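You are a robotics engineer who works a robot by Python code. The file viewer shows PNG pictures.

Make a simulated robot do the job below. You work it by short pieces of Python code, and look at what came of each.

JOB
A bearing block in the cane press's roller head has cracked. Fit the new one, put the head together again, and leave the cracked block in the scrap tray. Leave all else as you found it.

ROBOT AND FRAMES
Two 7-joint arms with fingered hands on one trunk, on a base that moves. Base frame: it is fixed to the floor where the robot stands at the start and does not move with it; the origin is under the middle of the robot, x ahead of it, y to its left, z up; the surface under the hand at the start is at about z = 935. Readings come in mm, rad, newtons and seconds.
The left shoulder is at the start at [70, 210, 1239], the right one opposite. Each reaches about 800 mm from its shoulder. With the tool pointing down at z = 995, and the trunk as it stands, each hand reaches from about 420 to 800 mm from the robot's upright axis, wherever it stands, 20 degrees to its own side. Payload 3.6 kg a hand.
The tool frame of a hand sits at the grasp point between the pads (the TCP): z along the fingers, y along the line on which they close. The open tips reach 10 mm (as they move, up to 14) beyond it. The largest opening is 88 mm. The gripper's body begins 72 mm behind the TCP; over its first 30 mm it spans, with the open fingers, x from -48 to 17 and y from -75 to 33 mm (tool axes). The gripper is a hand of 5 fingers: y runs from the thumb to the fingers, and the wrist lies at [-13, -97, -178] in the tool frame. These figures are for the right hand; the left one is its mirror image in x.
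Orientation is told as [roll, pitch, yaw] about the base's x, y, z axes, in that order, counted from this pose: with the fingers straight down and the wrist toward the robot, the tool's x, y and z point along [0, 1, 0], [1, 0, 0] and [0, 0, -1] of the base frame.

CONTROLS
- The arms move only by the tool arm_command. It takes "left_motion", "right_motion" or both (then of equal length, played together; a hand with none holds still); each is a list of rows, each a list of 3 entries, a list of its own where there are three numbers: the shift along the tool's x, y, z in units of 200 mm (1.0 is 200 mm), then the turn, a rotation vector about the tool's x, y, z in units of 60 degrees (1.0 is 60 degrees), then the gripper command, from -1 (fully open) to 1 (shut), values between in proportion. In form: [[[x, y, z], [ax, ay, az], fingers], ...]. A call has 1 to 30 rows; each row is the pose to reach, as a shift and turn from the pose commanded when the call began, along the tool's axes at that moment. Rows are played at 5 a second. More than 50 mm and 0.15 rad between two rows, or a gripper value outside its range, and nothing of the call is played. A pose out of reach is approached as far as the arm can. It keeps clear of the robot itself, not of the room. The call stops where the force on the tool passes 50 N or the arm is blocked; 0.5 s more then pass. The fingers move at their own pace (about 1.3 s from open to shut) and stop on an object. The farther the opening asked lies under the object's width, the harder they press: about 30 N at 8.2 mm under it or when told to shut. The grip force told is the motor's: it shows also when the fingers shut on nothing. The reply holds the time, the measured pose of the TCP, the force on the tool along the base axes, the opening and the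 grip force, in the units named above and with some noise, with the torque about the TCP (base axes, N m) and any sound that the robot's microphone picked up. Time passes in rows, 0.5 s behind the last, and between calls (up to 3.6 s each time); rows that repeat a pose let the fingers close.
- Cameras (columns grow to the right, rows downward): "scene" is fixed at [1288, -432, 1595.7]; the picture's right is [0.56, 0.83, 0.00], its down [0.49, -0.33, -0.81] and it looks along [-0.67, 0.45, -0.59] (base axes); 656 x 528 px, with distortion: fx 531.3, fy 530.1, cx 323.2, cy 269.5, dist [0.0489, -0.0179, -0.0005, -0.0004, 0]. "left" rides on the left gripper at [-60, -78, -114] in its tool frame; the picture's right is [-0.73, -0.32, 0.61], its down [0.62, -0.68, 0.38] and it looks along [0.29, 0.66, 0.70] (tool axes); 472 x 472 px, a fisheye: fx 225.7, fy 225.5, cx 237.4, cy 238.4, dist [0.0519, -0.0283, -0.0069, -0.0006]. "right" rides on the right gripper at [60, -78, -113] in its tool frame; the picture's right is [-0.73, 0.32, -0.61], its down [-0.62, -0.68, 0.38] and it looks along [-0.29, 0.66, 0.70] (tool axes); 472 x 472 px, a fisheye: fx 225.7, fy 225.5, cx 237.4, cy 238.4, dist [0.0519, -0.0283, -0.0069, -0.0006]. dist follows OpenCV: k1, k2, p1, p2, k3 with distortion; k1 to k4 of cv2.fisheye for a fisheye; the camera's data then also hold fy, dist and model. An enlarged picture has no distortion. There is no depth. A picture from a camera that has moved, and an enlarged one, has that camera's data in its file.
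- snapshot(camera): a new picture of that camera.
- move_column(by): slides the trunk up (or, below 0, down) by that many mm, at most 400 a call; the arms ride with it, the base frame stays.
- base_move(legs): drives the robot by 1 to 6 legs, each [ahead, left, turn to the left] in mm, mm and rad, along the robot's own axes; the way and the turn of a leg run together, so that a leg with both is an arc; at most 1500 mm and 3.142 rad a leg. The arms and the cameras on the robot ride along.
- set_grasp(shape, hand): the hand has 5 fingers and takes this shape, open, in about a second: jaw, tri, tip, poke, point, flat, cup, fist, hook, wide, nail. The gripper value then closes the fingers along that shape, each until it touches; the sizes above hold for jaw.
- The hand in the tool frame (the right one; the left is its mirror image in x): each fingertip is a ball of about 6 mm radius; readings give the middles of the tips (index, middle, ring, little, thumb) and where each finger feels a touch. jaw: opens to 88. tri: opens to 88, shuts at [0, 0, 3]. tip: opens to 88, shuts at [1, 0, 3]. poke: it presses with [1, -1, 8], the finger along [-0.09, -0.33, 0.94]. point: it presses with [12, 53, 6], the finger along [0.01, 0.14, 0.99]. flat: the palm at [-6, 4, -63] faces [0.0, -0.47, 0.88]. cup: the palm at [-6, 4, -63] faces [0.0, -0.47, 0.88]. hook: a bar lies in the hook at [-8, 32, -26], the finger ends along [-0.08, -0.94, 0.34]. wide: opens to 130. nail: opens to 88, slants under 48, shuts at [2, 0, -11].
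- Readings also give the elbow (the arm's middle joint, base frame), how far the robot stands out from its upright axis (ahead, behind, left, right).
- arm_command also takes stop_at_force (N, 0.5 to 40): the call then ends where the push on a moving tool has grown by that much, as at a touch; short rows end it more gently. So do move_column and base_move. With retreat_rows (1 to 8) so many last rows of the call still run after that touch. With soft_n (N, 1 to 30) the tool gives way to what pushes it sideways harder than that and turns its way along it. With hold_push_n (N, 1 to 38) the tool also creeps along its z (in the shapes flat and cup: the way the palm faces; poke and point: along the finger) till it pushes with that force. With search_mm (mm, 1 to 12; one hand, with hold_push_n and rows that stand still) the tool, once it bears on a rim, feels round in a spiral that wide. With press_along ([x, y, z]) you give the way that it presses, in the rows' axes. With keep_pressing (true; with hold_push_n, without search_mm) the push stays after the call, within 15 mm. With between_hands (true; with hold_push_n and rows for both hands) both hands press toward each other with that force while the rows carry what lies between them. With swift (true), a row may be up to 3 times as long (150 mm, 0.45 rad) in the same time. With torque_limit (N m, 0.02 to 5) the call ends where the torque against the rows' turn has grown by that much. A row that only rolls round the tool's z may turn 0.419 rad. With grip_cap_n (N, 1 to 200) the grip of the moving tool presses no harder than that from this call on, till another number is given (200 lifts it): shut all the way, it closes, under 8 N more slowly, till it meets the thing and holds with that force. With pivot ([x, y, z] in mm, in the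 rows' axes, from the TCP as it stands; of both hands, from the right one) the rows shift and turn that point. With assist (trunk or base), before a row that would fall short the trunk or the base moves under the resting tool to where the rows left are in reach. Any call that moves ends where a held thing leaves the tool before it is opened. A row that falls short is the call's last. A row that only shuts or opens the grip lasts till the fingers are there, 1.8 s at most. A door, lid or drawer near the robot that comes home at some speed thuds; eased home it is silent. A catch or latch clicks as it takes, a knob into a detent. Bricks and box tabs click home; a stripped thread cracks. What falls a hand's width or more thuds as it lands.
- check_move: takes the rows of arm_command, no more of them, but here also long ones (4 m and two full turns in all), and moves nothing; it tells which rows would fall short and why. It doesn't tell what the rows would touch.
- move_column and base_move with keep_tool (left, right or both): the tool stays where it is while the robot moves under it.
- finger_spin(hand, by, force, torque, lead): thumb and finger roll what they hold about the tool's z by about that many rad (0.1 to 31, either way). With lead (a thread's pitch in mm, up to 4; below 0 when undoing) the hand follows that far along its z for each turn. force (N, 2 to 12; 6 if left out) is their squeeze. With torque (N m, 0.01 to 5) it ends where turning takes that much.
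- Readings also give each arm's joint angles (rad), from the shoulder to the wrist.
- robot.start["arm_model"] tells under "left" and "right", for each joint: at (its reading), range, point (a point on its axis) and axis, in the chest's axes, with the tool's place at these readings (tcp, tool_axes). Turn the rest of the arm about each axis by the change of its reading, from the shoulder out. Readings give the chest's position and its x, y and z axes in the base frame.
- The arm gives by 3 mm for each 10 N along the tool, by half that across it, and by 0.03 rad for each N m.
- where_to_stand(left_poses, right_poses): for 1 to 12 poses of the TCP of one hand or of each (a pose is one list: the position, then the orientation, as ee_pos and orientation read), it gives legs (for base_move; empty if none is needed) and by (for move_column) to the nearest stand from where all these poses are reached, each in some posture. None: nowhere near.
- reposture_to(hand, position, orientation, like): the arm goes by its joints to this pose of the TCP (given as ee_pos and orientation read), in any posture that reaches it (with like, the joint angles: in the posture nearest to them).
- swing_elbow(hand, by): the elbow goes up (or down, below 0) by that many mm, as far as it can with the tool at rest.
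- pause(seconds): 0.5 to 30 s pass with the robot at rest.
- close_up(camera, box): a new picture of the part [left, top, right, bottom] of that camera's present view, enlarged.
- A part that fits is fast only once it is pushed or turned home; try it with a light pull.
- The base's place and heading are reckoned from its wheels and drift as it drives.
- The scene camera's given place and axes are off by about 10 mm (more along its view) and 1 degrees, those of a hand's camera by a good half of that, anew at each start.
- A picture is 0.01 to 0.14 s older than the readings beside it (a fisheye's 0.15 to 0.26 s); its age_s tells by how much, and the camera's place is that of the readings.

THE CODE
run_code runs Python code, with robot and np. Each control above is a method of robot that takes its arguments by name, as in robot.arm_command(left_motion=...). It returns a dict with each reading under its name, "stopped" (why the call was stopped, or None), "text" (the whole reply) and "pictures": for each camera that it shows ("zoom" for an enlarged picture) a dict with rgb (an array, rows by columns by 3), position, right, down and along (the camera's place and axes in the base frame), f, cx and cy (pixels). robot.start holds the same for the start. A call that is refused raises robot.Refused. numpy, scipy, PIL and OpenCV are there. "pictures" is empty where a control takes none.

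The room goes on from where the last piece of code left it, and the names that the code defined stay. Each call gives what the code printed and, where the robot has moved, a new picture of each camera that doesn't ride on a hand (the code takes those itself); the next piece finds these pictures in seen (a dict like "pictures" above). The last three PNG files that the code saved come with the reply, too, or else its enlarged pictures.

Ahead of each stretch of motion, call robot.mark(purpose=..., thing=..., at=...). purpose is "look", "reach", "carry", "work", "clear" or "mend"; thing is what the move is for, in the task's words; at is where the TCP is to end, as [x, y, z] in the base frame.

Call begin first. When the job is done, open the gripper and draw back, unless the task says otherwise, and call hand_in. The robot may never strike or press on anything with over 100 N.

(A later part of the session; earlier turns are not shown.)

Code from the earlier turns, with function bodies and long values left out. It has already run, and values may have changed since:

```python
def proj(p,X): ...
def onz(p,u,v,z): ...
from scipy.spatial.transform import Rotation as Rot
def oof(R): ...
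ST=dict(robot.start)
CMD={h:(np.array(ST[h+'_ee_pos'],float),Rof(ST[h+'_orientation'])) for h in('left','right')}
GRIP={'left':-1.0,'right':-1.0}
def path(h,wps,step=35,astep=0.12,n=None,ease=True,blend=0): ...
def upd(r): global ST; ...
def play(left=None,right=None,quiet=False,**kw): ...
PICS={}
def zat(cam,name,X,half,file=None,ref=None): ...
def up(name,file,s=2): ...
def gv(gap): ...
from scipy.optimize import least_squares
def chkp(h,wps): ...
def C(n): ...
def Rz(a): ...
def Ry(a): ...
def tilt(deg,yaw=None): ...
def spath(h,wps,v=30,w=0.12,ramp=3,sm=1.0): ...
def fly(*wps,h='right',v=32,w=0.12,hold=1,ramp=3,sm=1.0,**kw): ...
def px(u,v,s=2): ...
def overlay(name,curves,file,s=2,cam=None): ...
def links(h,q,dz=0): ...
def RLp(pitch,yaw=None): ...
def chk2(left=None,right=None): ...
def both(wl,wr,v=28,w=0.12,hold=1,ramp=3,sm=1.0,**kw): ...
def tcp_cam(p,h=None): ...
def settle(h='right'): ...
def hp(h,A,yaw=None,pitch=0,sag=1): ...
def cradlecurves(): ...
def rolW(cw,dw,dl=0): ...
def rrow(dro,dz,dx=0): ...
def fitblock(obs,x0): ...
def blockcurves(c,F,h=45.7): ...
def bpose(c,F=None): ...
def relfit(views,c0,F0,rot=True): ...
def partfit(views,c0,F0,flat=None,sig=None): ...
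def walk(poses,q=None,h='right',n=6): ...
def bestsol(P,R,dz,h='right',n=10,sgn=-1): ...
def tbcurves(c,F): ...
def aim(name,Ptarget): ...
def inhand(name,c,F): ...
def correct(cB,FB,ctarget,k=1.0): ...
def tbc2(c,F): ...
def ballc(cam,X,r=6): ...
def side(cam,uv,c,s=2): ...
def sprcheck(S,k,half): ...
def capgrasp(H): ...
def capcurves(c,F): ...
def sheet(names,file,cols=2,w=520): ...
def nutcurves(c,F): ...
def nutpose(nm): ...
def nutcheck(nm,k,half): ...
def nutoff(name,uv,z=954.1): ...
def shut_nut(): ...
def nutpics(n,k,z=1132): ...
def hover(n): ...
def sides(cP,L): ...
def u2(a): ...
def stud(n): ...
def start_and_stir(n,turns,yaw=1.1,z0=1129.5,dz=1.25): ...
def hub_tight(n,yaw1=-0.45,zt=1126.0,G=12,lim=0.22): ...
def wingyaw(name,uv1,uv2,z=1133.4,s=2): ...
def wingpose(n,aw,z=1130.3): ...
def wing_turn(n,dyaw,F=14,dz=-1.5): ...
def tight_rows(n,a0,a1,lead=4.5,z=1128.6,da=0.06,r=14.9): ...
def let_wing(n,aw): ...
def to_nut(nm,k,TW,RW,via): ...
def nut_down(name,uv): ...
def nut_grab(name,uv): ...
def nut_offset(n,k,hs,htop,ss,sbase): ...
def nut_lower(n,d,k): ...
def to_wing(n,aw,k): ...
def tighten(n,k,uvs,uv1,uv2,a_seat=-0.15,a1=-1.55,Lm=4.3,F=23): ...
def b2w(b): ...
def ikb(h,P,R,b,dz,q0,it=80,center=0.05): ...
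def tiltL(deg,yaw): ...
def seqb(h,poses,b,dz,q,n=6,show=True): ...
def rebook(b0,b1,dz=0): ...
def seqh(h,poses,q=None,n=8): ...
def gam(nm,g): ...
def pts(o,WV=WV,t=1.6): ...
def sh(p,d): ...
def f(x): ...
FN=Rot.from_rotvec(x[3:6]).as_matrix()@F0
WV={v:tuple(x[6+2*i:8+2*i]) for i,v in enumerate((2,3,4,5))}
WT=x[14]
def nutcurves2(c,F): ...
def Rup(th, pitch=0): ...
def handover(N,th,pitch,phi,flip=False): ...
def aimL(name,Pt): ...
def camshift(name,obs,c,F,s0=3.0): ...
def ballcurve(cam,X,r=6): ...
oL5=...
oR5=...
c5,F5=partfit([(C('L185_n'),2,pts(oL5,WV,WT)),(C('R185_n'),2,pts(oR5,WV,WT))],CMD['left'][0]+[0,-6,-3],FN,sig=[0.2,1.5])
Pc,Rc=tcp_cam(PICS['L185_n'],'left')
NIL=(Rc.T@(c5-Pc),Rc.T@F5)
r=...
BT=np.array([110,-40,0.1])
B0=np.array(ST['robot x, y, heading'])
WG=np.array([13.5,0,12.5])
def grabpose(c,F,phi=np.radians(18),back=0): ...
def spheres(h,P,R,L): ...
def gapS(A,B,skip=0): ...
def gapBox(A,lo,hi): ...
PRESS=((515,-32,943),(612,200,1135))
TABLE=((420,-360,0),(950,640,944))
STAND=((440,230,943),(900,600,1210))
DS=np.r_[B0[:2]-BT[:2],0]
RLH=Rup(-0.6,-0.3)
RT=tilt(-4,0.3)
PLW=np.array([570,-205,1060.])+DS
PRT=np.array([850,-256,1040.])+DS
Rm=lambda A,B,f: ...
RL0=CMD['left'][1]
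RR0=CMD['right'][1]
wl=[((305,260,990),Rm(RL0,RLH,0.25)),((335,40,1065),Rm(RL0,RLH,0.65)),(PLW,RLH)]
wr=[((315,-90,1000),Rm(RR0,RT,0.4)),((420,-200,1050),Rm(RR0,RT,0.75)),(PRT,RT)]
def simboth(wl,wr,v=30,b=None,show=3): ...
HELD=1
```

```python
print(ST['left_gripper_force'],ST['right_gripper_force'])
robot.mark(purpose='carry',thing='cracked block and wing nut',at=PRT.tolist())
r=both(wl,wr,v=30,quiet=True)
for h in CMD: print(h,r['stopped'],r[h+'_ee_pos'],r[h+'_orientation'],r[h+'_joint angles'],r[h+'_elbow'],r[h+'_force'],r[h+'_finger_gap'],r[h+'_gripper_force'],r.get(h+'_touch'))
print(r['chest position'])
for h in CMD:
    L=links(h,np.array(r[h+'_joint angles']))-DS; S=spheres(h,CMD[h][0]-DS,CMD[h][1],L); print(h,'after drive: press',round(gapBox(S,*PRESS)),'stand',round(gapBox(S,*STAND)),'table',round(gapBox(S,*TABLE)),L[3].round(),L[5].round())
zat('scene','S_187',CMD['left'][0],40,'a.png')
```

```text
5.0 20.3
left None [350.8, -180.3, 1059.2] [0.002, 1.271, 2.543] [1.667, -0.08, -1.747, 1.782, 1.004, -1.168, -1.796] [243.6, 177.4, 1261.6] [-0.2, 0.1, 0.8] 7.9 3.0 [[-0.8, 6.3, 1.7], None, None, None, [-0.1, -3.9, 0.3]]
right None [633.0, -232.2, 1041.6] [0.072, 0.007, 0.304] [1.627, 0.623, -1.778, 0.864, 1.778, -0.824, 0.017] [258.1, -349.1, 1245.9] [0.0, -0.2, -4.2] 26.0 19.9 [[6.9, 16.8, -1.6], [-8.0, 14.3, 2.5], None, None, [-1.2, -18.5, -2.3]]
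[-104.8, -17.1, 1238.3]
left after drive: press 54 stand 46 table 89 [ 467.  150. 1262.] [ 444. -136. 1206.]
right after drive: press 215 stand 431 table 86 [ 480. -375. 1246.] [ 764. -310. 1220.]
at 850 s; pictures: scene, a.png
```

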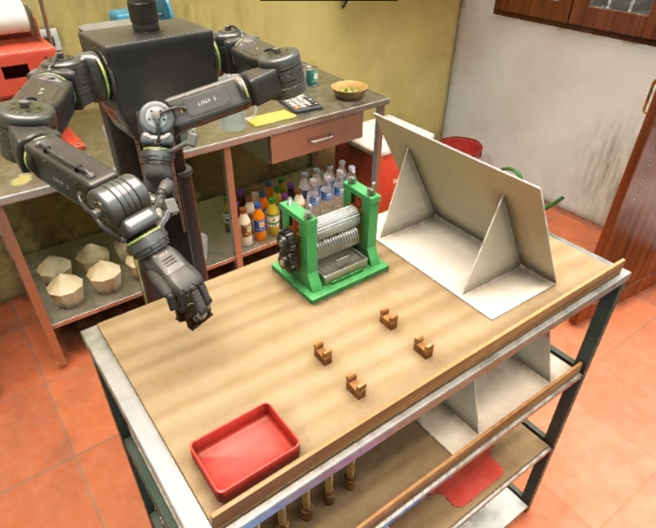

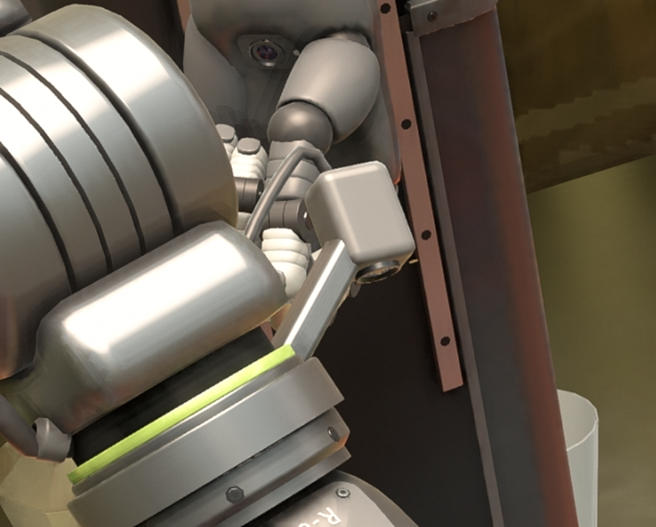

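```python
print(ST['left_fingertips'],ST['right_fingertips'])
zat('left','L187_n',CMD['left'][0],52); gam('L187_n',1.3)
Pc,Rc=tcp_cam(PICS['L187_n'],'left'); overlay('L187_n',nutcurves2(Pc+Rc@NIL[0],Rc@NIL[1]),'a.png'); zat('right','R187_b',CMD['right'][0],60,'b.png')
```

```text
[[-1.6, 7.6, 3.2], [6.7, -2.8, -44.9], [20.6, -4.4, -50.7], [30.8, -5.7, -56.4], [-0.3, -8.2, 1.9]] [[6.7, 17.3, 3.3], [-8.8, 16.4, 4.1], [-21.0, -3.5, -55.3], [-31.4, -4.4, -59.6], [-0.5, -21.6, 1.3]]
at 850 s; pictures: a.png, b.png
```

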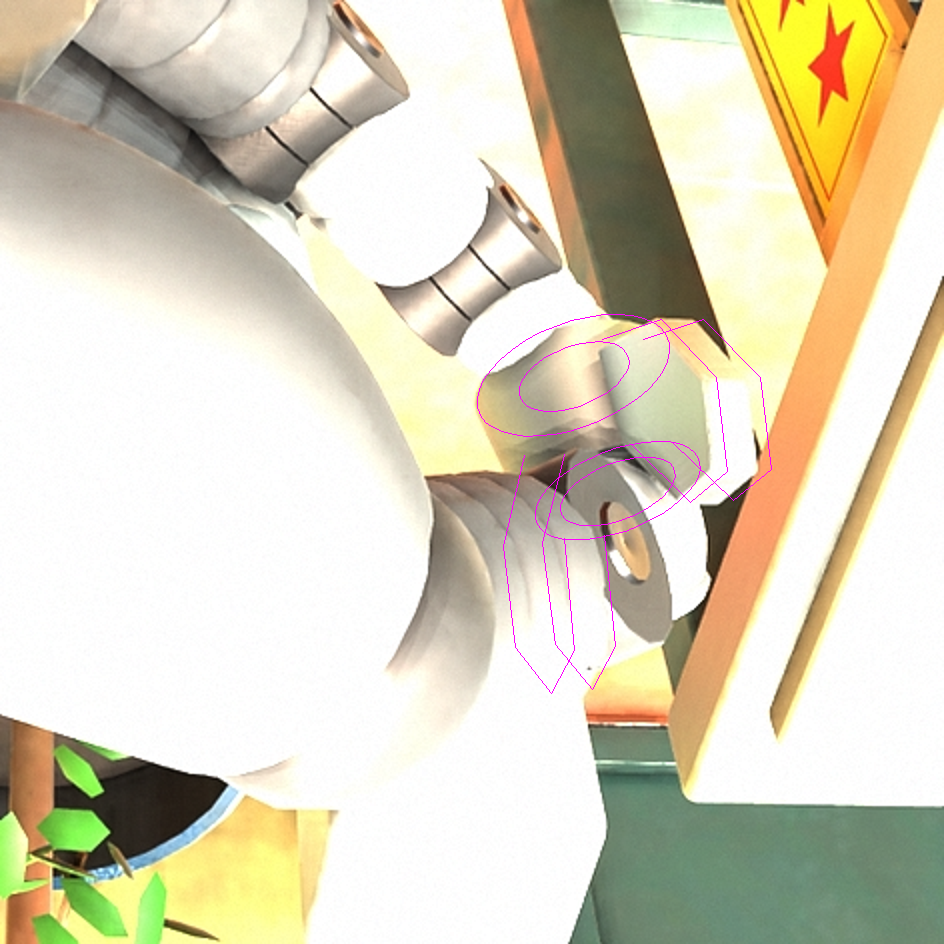

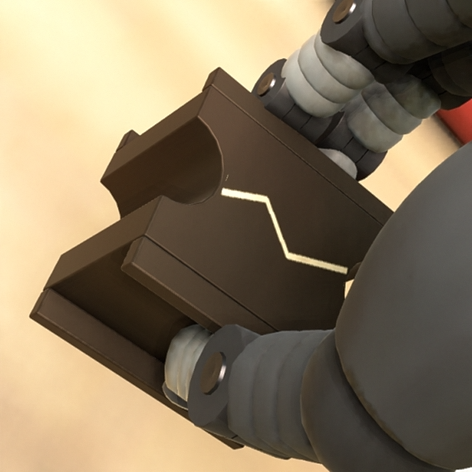

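```python
d=Rz(-B0[2])@np.r_[BT[:2]-B0[:2],0]
robot.mark(purpose='carry',thing='cracked block',at=[850,-256,1040])
r=upd(robot.base_move(legs=[[float(d[0]),float(d[1]),0]]))
print(r['stopped'],r['robot x, y, heading'],r['right_ee_pos'],r['left_ee_pos'],r['chest position'],r['left_finger_gap'],r['left_gripper_force'],r.get('left_touch'),r['left_fingertips'],r['right_force'])
B1=np.array(r['robot x, y, heading']); rebook(B0,B1); B0=B1
for h in CMD: settle(h)
print(CMD['left'][0],CMD['right'][0])
zat('right','R188_t',(862,-262,950),90,'a.png'); zat('scene','S_n188',(860,-260,990),75,'b.png'); up('R188_t','a.png')
```

```text
None [103.9, -37.0, 0.102] [851.3, -252.8, 1039.9] [571.0, -201.0, 1057.0] [113.9, -40.7, 1239.0] 6.3 3.5 [[-1.4, 5.2, 1.9], None, None, None, [0.3, -4.4, -0.5]] [[-1.6, 7.6, 3.2], [6.7, -2.8, -44.9], [20.6, -4.4, -50.7], [29.3, -6.0, -55.9], [-0.3, -8.2, 1.9]] [0.0, -0.3, -3.4]
[ 568.55 -200.48 1058.54] [ 849.72 -252.   1039.95]
at 852 s; pictures: scene, b.png, a.png
```

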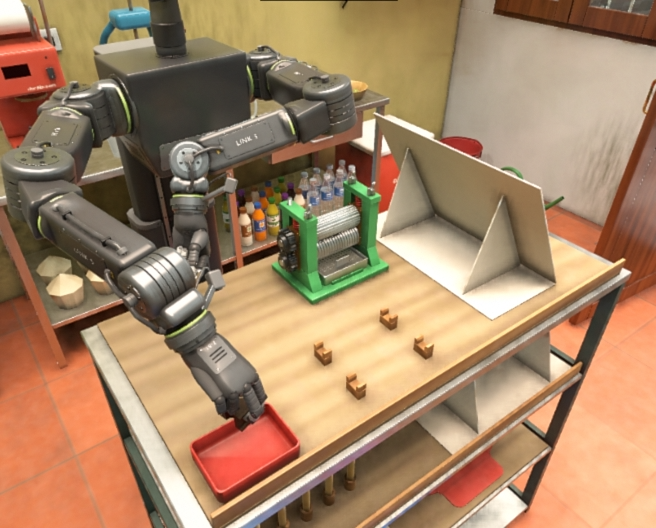

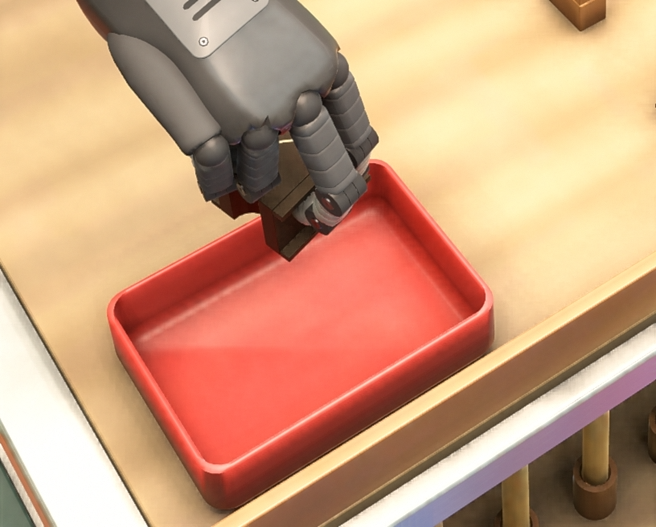

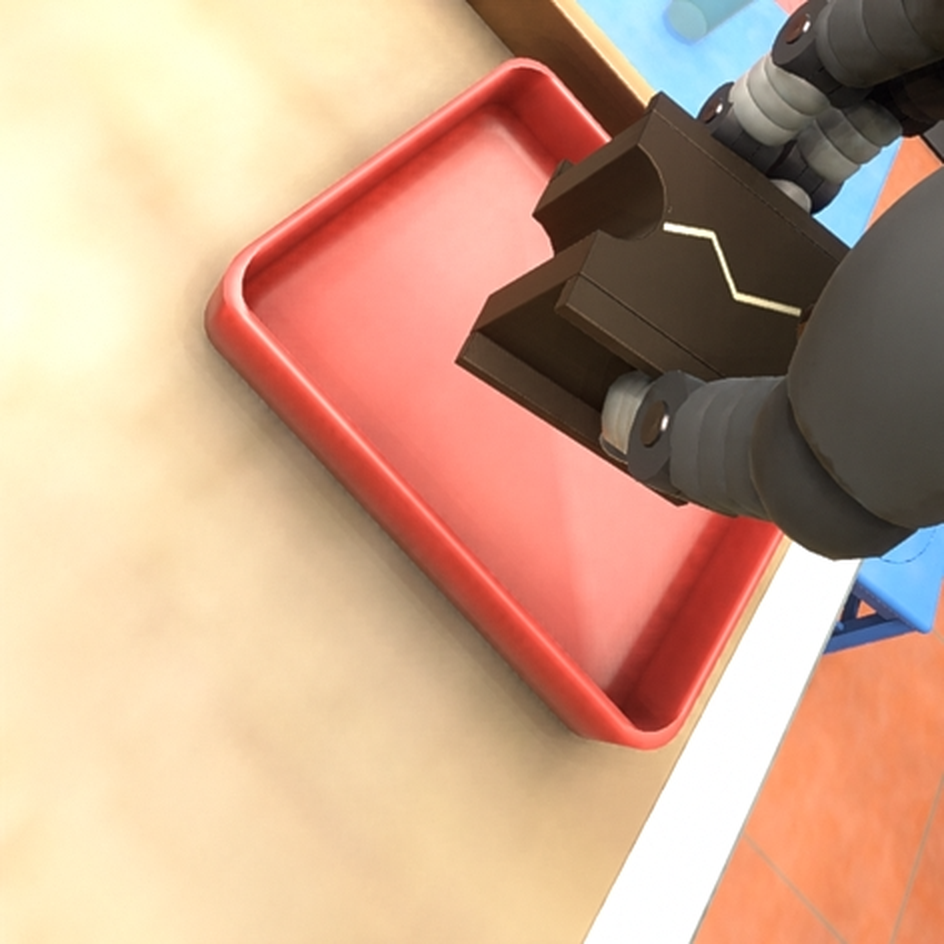

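```python
c=C('R188_t')
A=[onz(c,*px(*uv),967) for uv in [(228,285),(524,60),(655,742)]]; print(np.round(A,1),(A[1]+A[2])/2)
E1=[onz(c,*px(*uv),967) for uv in [(262,345),(400,490),(600,702)]]; E2=[onz(c,*px(*uv),967) for uv in [(270,236),(480,84)]]; print(np.round(E1,1),np.round(E2,1))
c=C('S_n188'); A=[onz(c,*px(*uv,1),967) for uv in [(110,306),(379,163),(490,299),(215,470)]]; print(np.round(A,1),np.mean(A,0))
E1=[onz(c,*px(*uv,1),967) for uv in [(135,288),(235,235)]]; print(np.round(E1,1))
Pc,Rc=tcp_cam(PICS['R188_t']); print(Pc)
a,b=22.85,20.8
cb,Fb=partfit([(C('R188_t'),2,[((-a,b,0),(660,92)),((-a,-b,0),(555,312)),((-a,-b,-31.3),(455,362)),((a,-b,-31.3),(683,505)),((-a,b,-31.3),(552,178))])],Pc+[0,0,6],Rz(0.3-np.pi/2),sig=[0.01]); print(Rc.T@(cb-Pc),(Rc.T@Fb).round(3))
```

```text
[[ 821.6 -200.5  967. ]
 [ 910.5 -195.5  967. ]
 [ 827.1 -325.1  967. ]] [ 868.79 -260.31  967.  ]
[[ 819.3 -213.7  967. ]
 [ 821.3 -252.4  967. ]
 [ 824.1 -310.7  967. ]] [[ 833.3 -197.1  967. ]
 [ 895.2 -194.5  967. ]]
[[ 819.7 -326.   967. ]
 [ 817.  -201.5  967. ]
 [ 902.  -198.2  967. ]
 [ 907.9 -321.9  967. ]] [ 861.65 -261.9   967.  ]
[[ 817.4 -314.3  967. ]
 [ 816.4 -269.4  967. ]]
[ 853.45 -251.92 1039.93]
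c [ 853.3 -253.2 1048.6] yaw -1.243 F [[0.32, 0.94, 0.08], [-0.95, 0.32, -0.02], [-0.05, -0.07, 1.0]] rms 2.19 shifts [array([ 0., -0., -0.])]
[-0.5  -0.62 -8.74] [[-1.    0.02  0.03]
 [ 0.02  1.    0.06]
 [-0.02  0.06 -1.  ]]
at 852 s; pictures: none, as the robot has not moved
```

```python
RT2=Ry(-0.05)@tilt(-3,0.36); PT=aim('R188_t',np.array([866,-259,969.]))
print(Ry(-0.05).round(3)); print((Ry(-0.05)@tilt(-3,0.36)@Rc.T@Fb)[:,2].round(3)); print(chkp('right',[(PT+[0,0,40],RT2),(PT-[0,0,5],RT2)]))
robot.mark(purpose='carry',thing='cracked block',at=PT.tolist())
r=fly((PT+[0,0,42],RT2),(PT+[0,0,8],RT2),v=20,hold=0,quiet=True); F0z=r['right_force'][2]
r=play(right=[(PT+[0,0,z],RT2,1) for z in(5,2.5,0,-2,-4,-6)],stop_at_force=3.5,quiet=True); print(r['stopped'],r['right_ee_pos'],r['right_force'],F0z,r['right_joint angles'],r['left_finger_gap'],r['left_gripper_force'],r.get('left_touch'))
zat('right','R189_t',(862,-262,960),90); up('R189_t','a.png'); zat('scene','S_n189',(860,-260,975),60,'b.png')
```

```text
[[ 1.   -0.   -0.05]
 [ 0.    1.   -0.  ]
 [ 0.05  0.    1.  ]]
[ 0.02 -0.    1.  ]
every row is in reach
stopped in row 6 (right hand): the force on the tool changed by as much as was asked; the commanded pose now lies on the row's line, as far along as the tool got [863.0, -258.3, 968.0] [-0.5, -0.4, -2.6] -4.9 [1.443, 0.565, -1.681, 0.707, 1.801, -0.686, -0.201] 7.0 2.8 [[-1.3, 6.4, 2.1], None, None, None, [0.7, -4.3, -0.3]]
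at 856 s; pictures: scene, a.png, b.png
```

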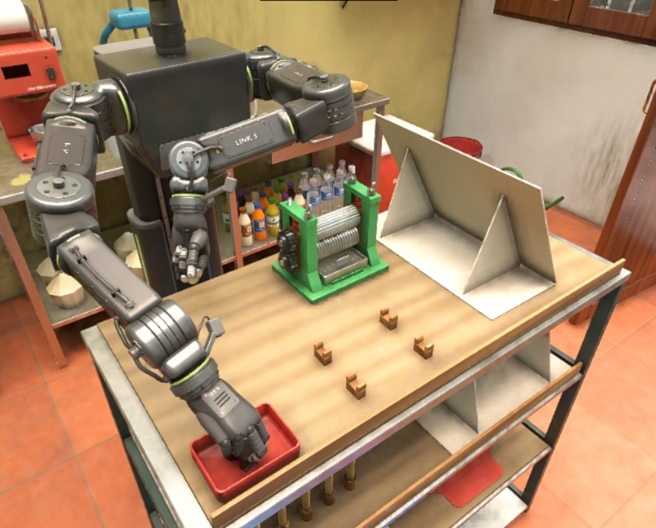

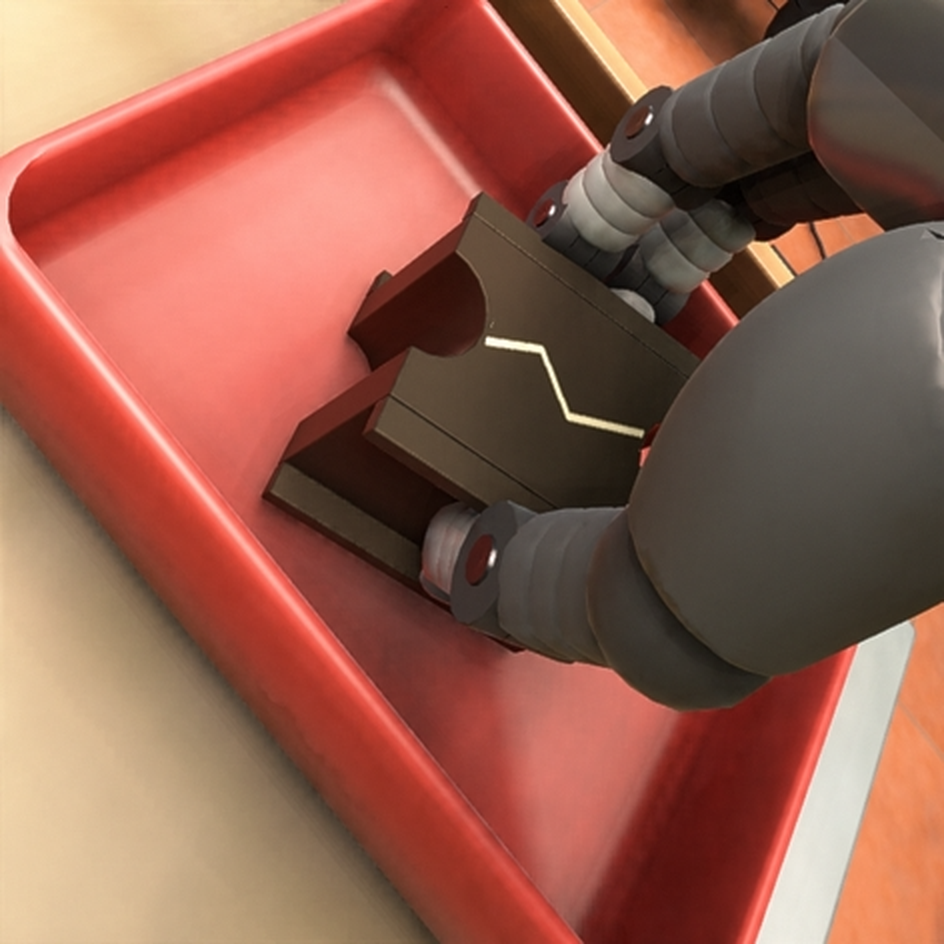

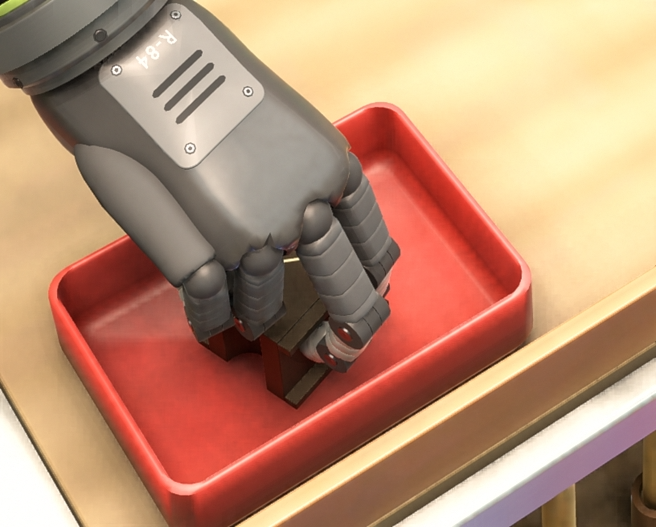

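```python
P0,R0c=CMD['right']; P0=P0+[0.8,0,-1.3]
robot.mark(purpose='clear',thing='cracked block',at=(P0+[-25,0,60]).tolist())
r=play(right=[(P0,R0c,gv(34)),(P0,R0c,gv(46)),(P0,R0c,gv(52)),(P0,R0c,gv(52))],quiet=True); print(r['right_finger_gap'],r['right_force'],r.get('right_touch'),r['right_fingertips'])
assert r['right_finger_gap']>47
r=fly((P0+[0,0,32],R0c),(P0+[-25,0,62],R0c),v=20,hold=0,quiet=True); print(r['right_ee_pos'],r['right_force'])
zat('scene','S_n190',(860,-260,965),50,'a.png'); zat('scene','S_l190',CMD['left'][0],16,'b.png'); zat('left','L190_n',CMD['left'][0],52); gam('L190_n',2); up('L190_n','c.png')
```

```text
51.2 [-2.7, -0.1, 0.4] [None, [-8.9, 48.1, -3.8], None, None, None] [[7.9, 31.1, 3.3], [-7.0, 32.6, 3.4], [-20.4, -5.0, -47.6], [-31.5, -7.1, -52.3], [-0.4, -32.3, 2.2]]
[837.9, -259.2, 1030.0] [-0.2, 0.0, 0.6]
at 860 s; pictures: scene, a.png, b.png, c.png
```

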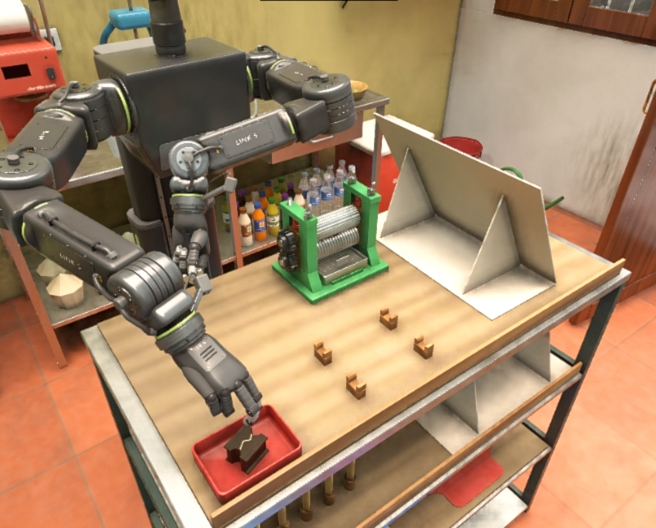

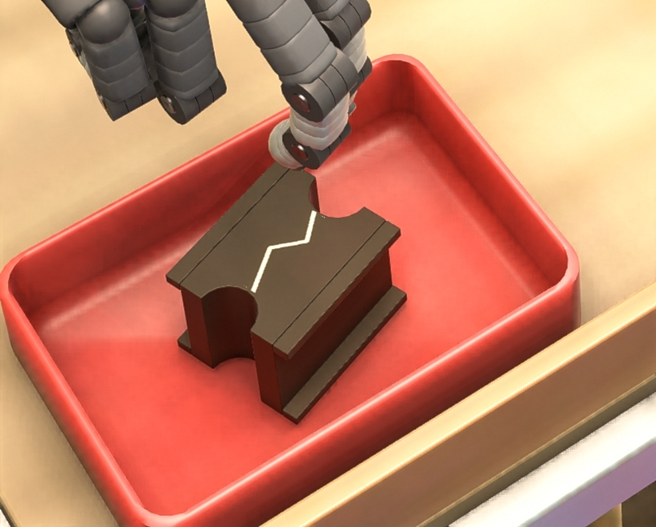

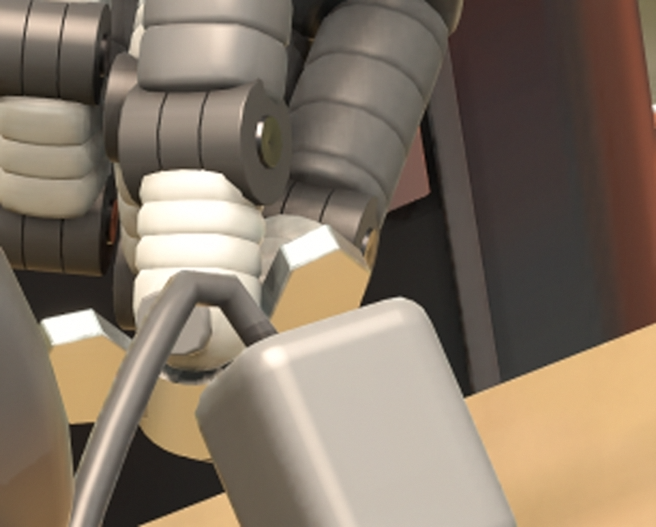

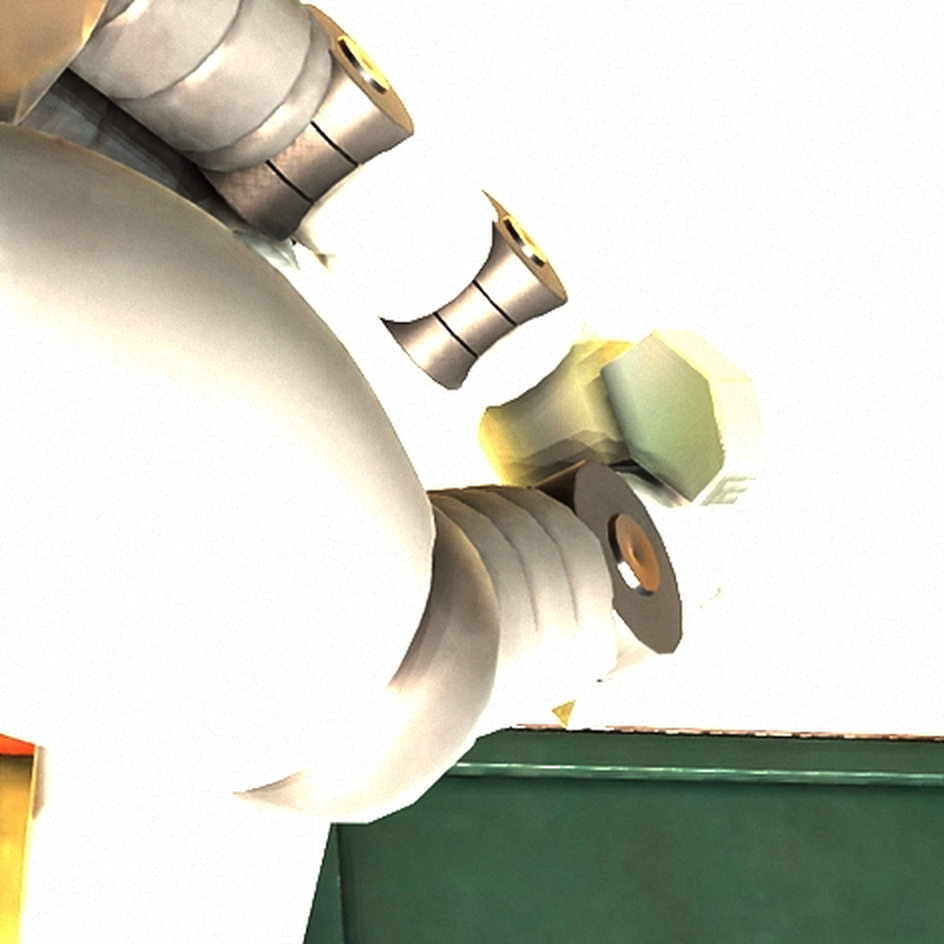

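```python
oL6=[(-1,2,-1,(655,332)),(-1,3,-1,(708,383)),(-1,4,-1,(724,470)),(-1,5,-1,(692,502)),(-1,2,1,(694,329)),(-1,3,1,(750,378))]
Pc,Rc=tcp_cam(PICS['L190_n'],'left'); cam=C('L190_n')
def fitroll(x):
    c=Pc+Rc@(NIL[0]+x[:3]*1.0); F=Rc@NIL[1]@Rot.from_rotvec(x[3:]*[0.03,0.03,0.2]).as_matrix()
    return np.r_[np.concatenate([proj(cam,c+F@np.array(X))-px(*uv) for X,uv in pts(oL6,WV,WT)])/1.5,x]
x=least_squares(fitroll,np.zeros(6)).x; NIL2=(NIL[0]+x[:3],NIL[1]@Rot.from_rotvec(x[3:]*[0.03,0.03,0.2]).as_matrix()); print(x.round(2),NIL2[0].round(1),NIL2[1].round(2))
WG=np.array([13.8,0,12.5]); PHI=np.radians(32)
PLH=np.array([572,-208,1012.]); RLH=Rup(-0.55,-0.25); c=PLH+RLH@NIL2[0]; F=RLH@NIL2[1]; PRH,RRH=grabpose(c,F,PHI); print(PRH,oof(RRH))
zb=-RRH[:,2]; RR0=CMD['right'][1]
wr=[((720,-275,1075),Rm(RR0,RRH,0.5),gv(40)),(PRH+zb*65+[15,0,0],RRH,gv(26)),(PRH+zb*26,RRH,gv(24))]; wl=[(PLH,RLH)]
HELD=0; simboth(wl,wr,v=28,show=2); print(chkp('right',[(w[0],w[1]) for w in wr]+[(PRH,RRH)]))
```

```text
[-0.08  0.91  0.85 -0.4  -1.7   0.21] [-0.5  7.5  5.8] [[ 0.86 -0.51 -0.01]
 [-0.02 -0.01 -1.  ]
 [ 0.51  0.86 -0.02]]
[ 578.16 -226.68 1015.51] [ 0.67  0.2  -0.01]
4 14 every row is in reach
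0 [ 569. -201. 1054.] [ 837. -259. 1030.] mg 0.26 0.66 e 0.0 gap [123.  15.  23.] tab 82 76 press 48 208 stand 40 [ 1.  -1.2 -1.8]
2 [ 572. -207. 1016.] [ 802. -263. 1044.] mg 0.28 0.64 e 0.0 gap [144.  15.  24.] tab 42 89 press 33 206 stand 42 [ 0.8 -1.1 -1.7]
4 [ 572. -208. 1012.] [ 753. -270. 1062.] mg 0.27 0.6 e 0.0 gap [156.   5.  14.] tab 38 108 press 31 214 stand 43 [ 0.8 -1.1 -1.7]
6 [ 572. -208. 1012.] [ 703. -274. 1073.] mg 0.27 0.58 e 0.0 gap [125.   1.   1.] tab 38 119 press 31 226 stand 43 [ 0.8 -1.1 -1.7]
8 [ 572. -208. 1012.] [ 651. -270. 1069.] mg 0.27 0.61 e 0.0 gap [82.  1.  1.] tab 38 114 press 31 232 stand 43 [ 0.8 -1.1 -1.7]
10 [ 572. -208. 1012.] [ 603. -262. 1059.] mg 0.27 0.47 e 0.0 gap [49.  1.  1.] tab 38 104 press 31 221 stand 43 [ 0.8 -1.1 -1.7]
12 [ 572. -208. 1012.] [ 583. -244. 1037.] mg 0.27 0.38 e 0.0 gap [21.  1.  1.] tab 38 81 press 31 203 stand 43 [ 0.8 -1.1 -1.7]
13 [ 572. -208. 1012.] [ 582. -243. 1036.] mg 0.27 0.38 e 0.0 gap [19.  1.  1.] tab 38 80 press 31 202 stand 43 [ 0.8 -1.1 -1.7]
[ 1.57 -0.13 -1.85  1.73  0.82 -1.13 -1.68] [ 463.  139. 1230.] [ 1.63  1.48 -1.81  2.14  1.52 -0.67  1.03] [ 285. -539. 1233.]
every row is in reach
at 860 s; pictures: scene
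```

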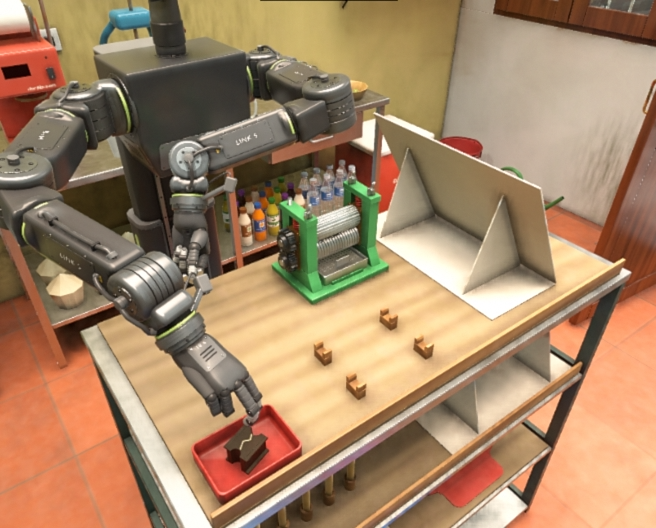

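```python
ql,_,_,LL=ikb('left',PLH,RLH,B0,0,np.array(ST['left_joint angles']),center=0); qr,_,_,LR=ikb('right',PRH,RRH,B0,0,np.array([1.63,1.48,-1.81,2.14,1.52,-0.67,1.03]),center=0)
A=spheres('left',PLH,RLH,LL); B=spheres('right',PRH,RRH,LR); print('camera gap',np.round(gapS(A,[B[14]])),'body',np.round(gapS(A[9:],B[9:])),np.round(gapS(A,B[9:])),np.round(gapS(A[9:],B)))
assert gapS(A,[B[14]])[0]>15
robot.mark(purpose='mend',thing='fallen wing nut',at=PRH.tolist())
upd(robot.set_grasp(shape='tip',hand='right')); GRIP['right']=-1; settle('right')
R=spath('right',wr,26,0.12); L=path('left',wl,n=9)
L+=L[-1:]*(len(R)-len(L)); assert 'every row' in chk2(L,R)
r=play(left=L+L[-1:],right=R+R[-1:],quiet=True)
for h in CMD: print(h,r['stopped'],r[h+'_ee_pos'],r[h+'_orientation'],r[h+'_joint angles'],r[h+'_elbow'],r[h+'_force'],r[h+'_finger_gap'],r[h+'_gripper_force'],r.get(h+'_touch'),r[h+'_fingertips'])
zat('right','R191_n',c+F@[6,0,14],50); up('R191_n','a.png'); zat('scene','S_n191',c+F@[6,0,18],16,'b.png'); zat('left','L191_n',c+F@[6,0,14],60); gam('L191_n',2); up('L191_n','c.png')
```

```text
camera gap [50. 13.  0.] body [48.  0.  0.] [44.  3.  0.] [38.  0.  3.]
left None [571.9, -208.8, 1012.0] [0.005, 1.321, 2.597] [1.414, -0.096, -1.716, 1.73, 0.735, -1.257, -1.803] [455.0, 149.8, 1183.4] [1.0, -0.7, -1.2] 5.3 3.3 [[-0.9, 6.2, 1.8], None, None, None, [0.1, -3.9, -0.1]] [[-1.6, 7.6, 3.2], [6.7, -2.8, -44.9], [20.6, -4.4, -50.7], [29.3, -6.0, -55.9], [-0.8, -7.5, 1.4]]
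right None [582.5, -244.0, 1035.2] [0.666, 0.201, -0.008] [1.637, 1.489, -1.817, 2.143, 1.522, -0.672, 1.033] [279.9, -540.3, 1231.3] [-0.6, -0.1, 0.9] 23.9 0.1 None [[0.4, 17.7, 2.3], [-7.9, -3.1, -40.6], [-20.5, -6.4, -47.0], [-29.5, -7.8, -52.4], [-0.5, -18.7, 1.8]]
at 865 s; pictures: scene, a.png, b.png, c.png
```

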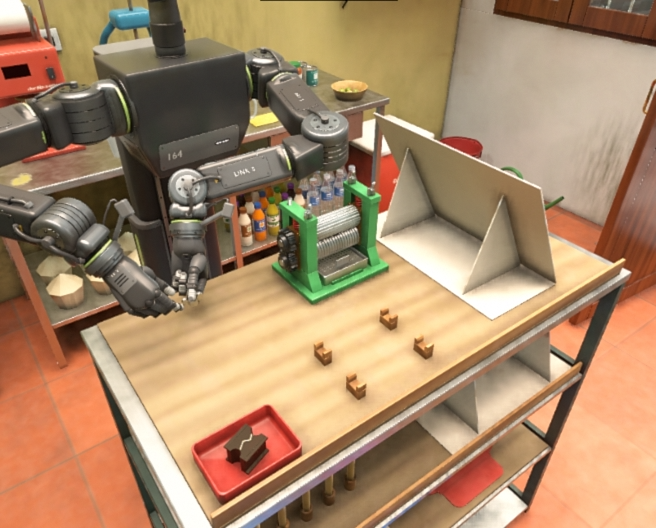

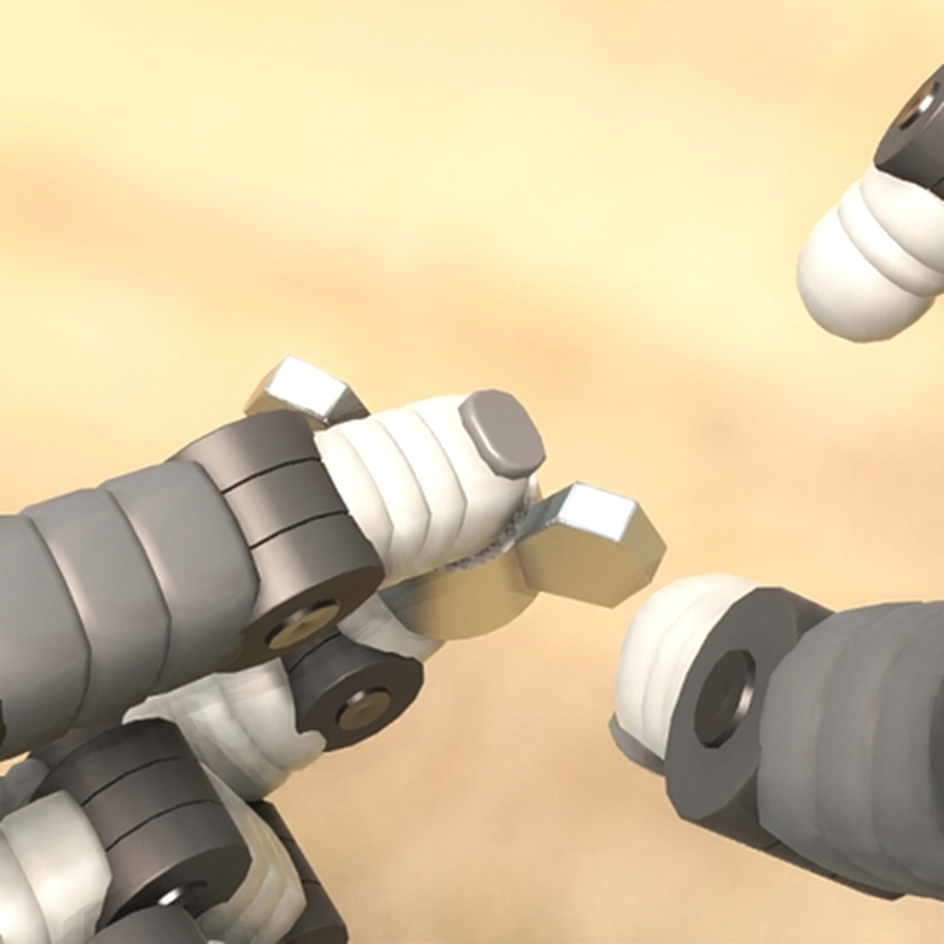

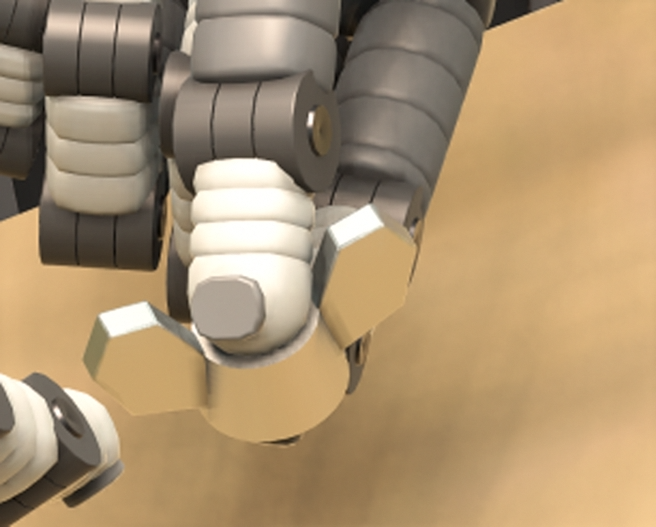

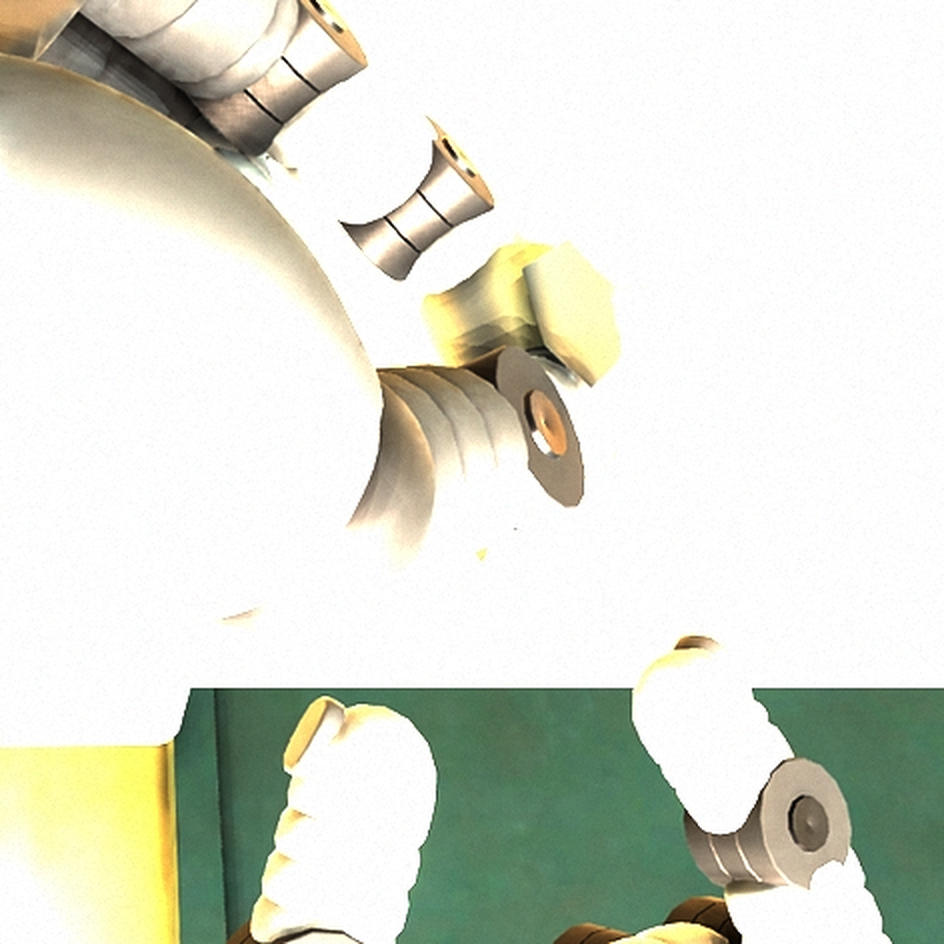

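```python
oR7=[(1,5,1,(578,481)),(1,4,1,(637,500)),(1,4,-1,(622,543)),(1,5,-1,(558,522)),(1,3,1,(667,547)),(1,3,-1,(651,581)),(1,2,-1,(612,607)),(-1,4,1,(289,354)),(-1,5,1,(348,382)),(-1,5,-1,(328,420)),(-1,4,-1,(266,393)),(-1,3,-1,(244,413))]
oS7=[(1,4,-1,(98,315)),(1,5,-1,(146,301)),(1,5,1,(159,324)),(1,4,1,(110,338)),(1,3,-1,(83,357)),(1,3,1,(96,380)),(1,2,1,(133,415)),(-1,5,-1,(328,230)),(-1,4,-1,(370,204)),(-1,4,1,(382,226)),(-1,5,1,(339,252)),(-1,3,1,(417,243)),(-1,2,1,(405,299))]
oL7=[(-1,2,-1,(562,243)),(-1,3,-1,(612,283)),(-1,4,-1,(621,357)),(-1,5,-1,(593,387))]
Pc,Rc=tcp_cam(PICS['R191_n']); ft=np.array(ST['right_fingertips']); cr,cs,cl=C('R191_n'),C('S_n191'),C('L191_n')
def jf(x):
    cc=c+x[:3]; FF=Rot.from_rotvec(x[3:6]*0.05).as_matrix()@F; s_=sh(cs,x[6:9]); l_=sh(cl,x[9:12]); Bi=Pc+Rc@(ft[0]+x[12:15]); Bt=Pc+Rc@(ft[4]+x[15:18]); k=1+x[18]*0.01
    o=[proj(cr,cc+FF@np.array(X)*k)-px(*uv) for X,uv in pts(oR7,WV,WT)]+[(proj(s_,cc+FF@np.array(X)*k)-px(*uv,1))/2 for X,uv in pts(oS7,WV,WT)]+[(proj(l_,cc+FF@np.array(X)*k)-px(*uv))/2 for X,uv in pts(oL7,WV,WT)]
    o+=[(proj(cr,Bi)-px(865,275))/2,(proj(s_,Bi)-px(66,445,1))/5,(proj(l_,Bi)-px(695,712))/3,(proj(l_,Bt)-px(375,768))/3]
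    return np.r_[np.concatenate(o),x[6:9]/8,x[9:12]/2,x[12:18]/0.8,x[18]]
so=least_squares(jf,np.zeros(19)); x=so.x; c7=c+x[:3]; F7=Rot.from_rotvec(x[3:6]*0.05).as_matrix()@F
print(x.round(2),np.sqrt(np.mean(so.fun**2)).round(2)); print('tool frame',Rc.T@(c7+F7@WG-Pc),(Rc.T@F7).round(2)); print(so.fun[-27:].round(1))
print(Pc,CMD['right'][0],c7,F7.round(2))
overlay('R191_n',nutcurves2(c7,F7)+[ballc(cr,Pc+Rc@ft[0]),ballc(cr,Pc+Rc@ft[4])],'a.png')
```

```text
[-0.59 -3.3   2.34 -0.18 -0.59 -0.82 -7.69  2.7  -4.39 -1.53 -2.61  1.98 -1.3  -0.06  0.32  0.19  0.68  0.53 -0.55] 0.94
tool frame [-0.07 -3.73 26.12] [[-0.85 -0.01  0.53]
 [-0.04  1.   -0.03]
 [-0.53 -0.05 -0.85]]
[-0.1  0.   0.   0.8 -0.3  0.5  0.5 -1.1  0.2 -1.6 -1.  -1.  -0.6  0.5 -1.   0.3 -0.5 -0.8 -1.3  1.  -1.6 -0.1  0.4  0.2  0.9  0.7 -0.6]
[ 583.65 -243.96 1036.06] [ 582.13 -242.77 1035.54] [ 574.89 -212.81 1005.68] [[-0.07  0.98  0.16]
 [-0.99 -0.05 -0.11]
 [-0.1  -0.17  0.98]]
at 865 s; pictures: a.png
```

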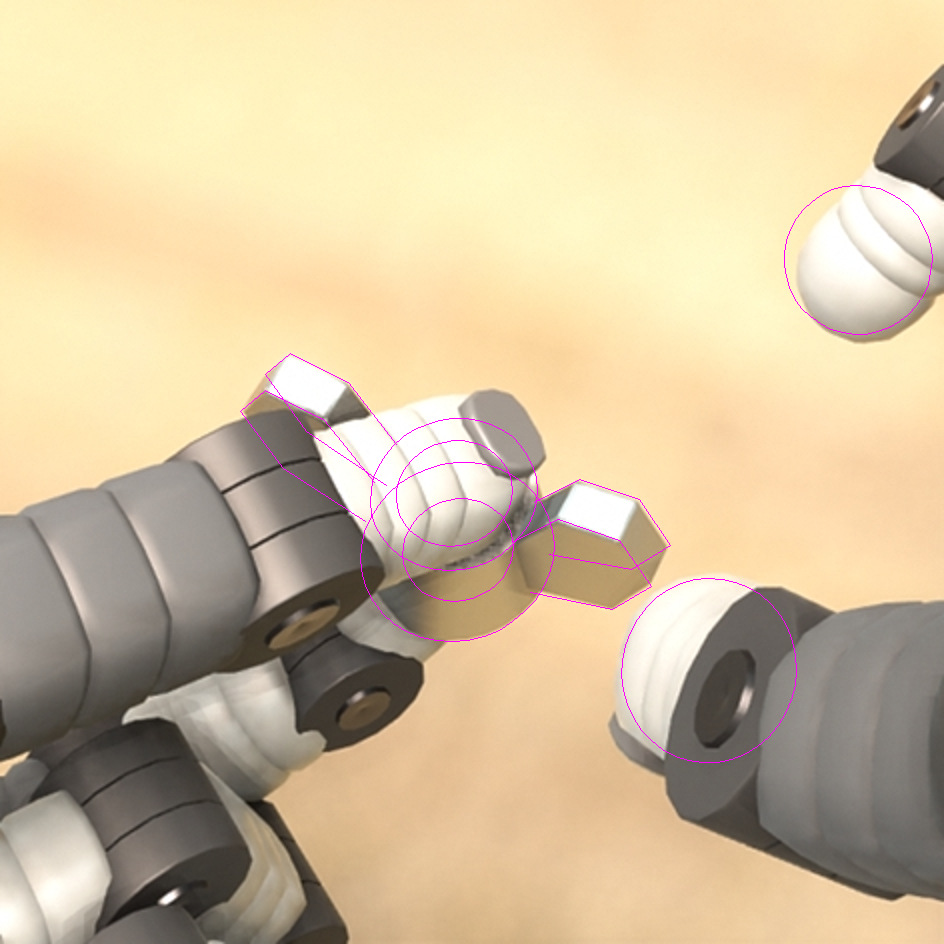

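```python
P0,R0c=CMD['right']; Rn=R0c@Rot.from_rotvec([-0.045,0,0]).as_matrix()
Pn=P0+R0c@(Rc.T@(c7+F7@WG-Pc))-Rn@np.array([-0.3,-0.3,2.3])
d=Pn-P0; lat=R0c@np.r_[(R0c.T@d)[:2],0]; ax=d-lat
rows=[(P0+lat*a_+ax*b_,Rm(R0c,Rn,a_),gv(g_)) for a_,b_,g_ in((0.5,0.12,24),(1,0.38,21),(1,0.68,21),(1,0.9,18),(1,1,18),(1,1,18))]
r=play(right=rows,quiet=True); print(r['stopped'],r['right_ee_pos'],r['right_force'],r['right_finger_gap'],r['right_fingertips'],r.get('right_touch'),r.get('left_touch'),r['left_finger_gap'],r['left_gripper_force'])
zat('right','R192_n',c7+F7@[8,0,12],50); up('R192_n','a.png'); zat('scene','S_n192',c7+F7@[8,0,14]+[-7,3,-4],16,'b.png'); zat('left','L192_n',c7+F7@[8,0,12],60); gam('L192_n',3); up('L192_n','c.png')
```

```text
None [575.0, -228.3, 1018.3] [0.7, 0.3, 0.1] 16.4 [[-0.5, 14.3, 4.4], [-6.8, -2.9, -40.2], [-20.9, -6.7, -46.1], [-31.0, -7.4, -52.2], [-0.3, -15.9, 3.1]] None [[-1.4, 5.9, 2.0], None, None, None, [-0.3, -4.3, -0.2]] 5.3 2.9
at 866 s; pictures: scene, a.png, b.png, c.png
```

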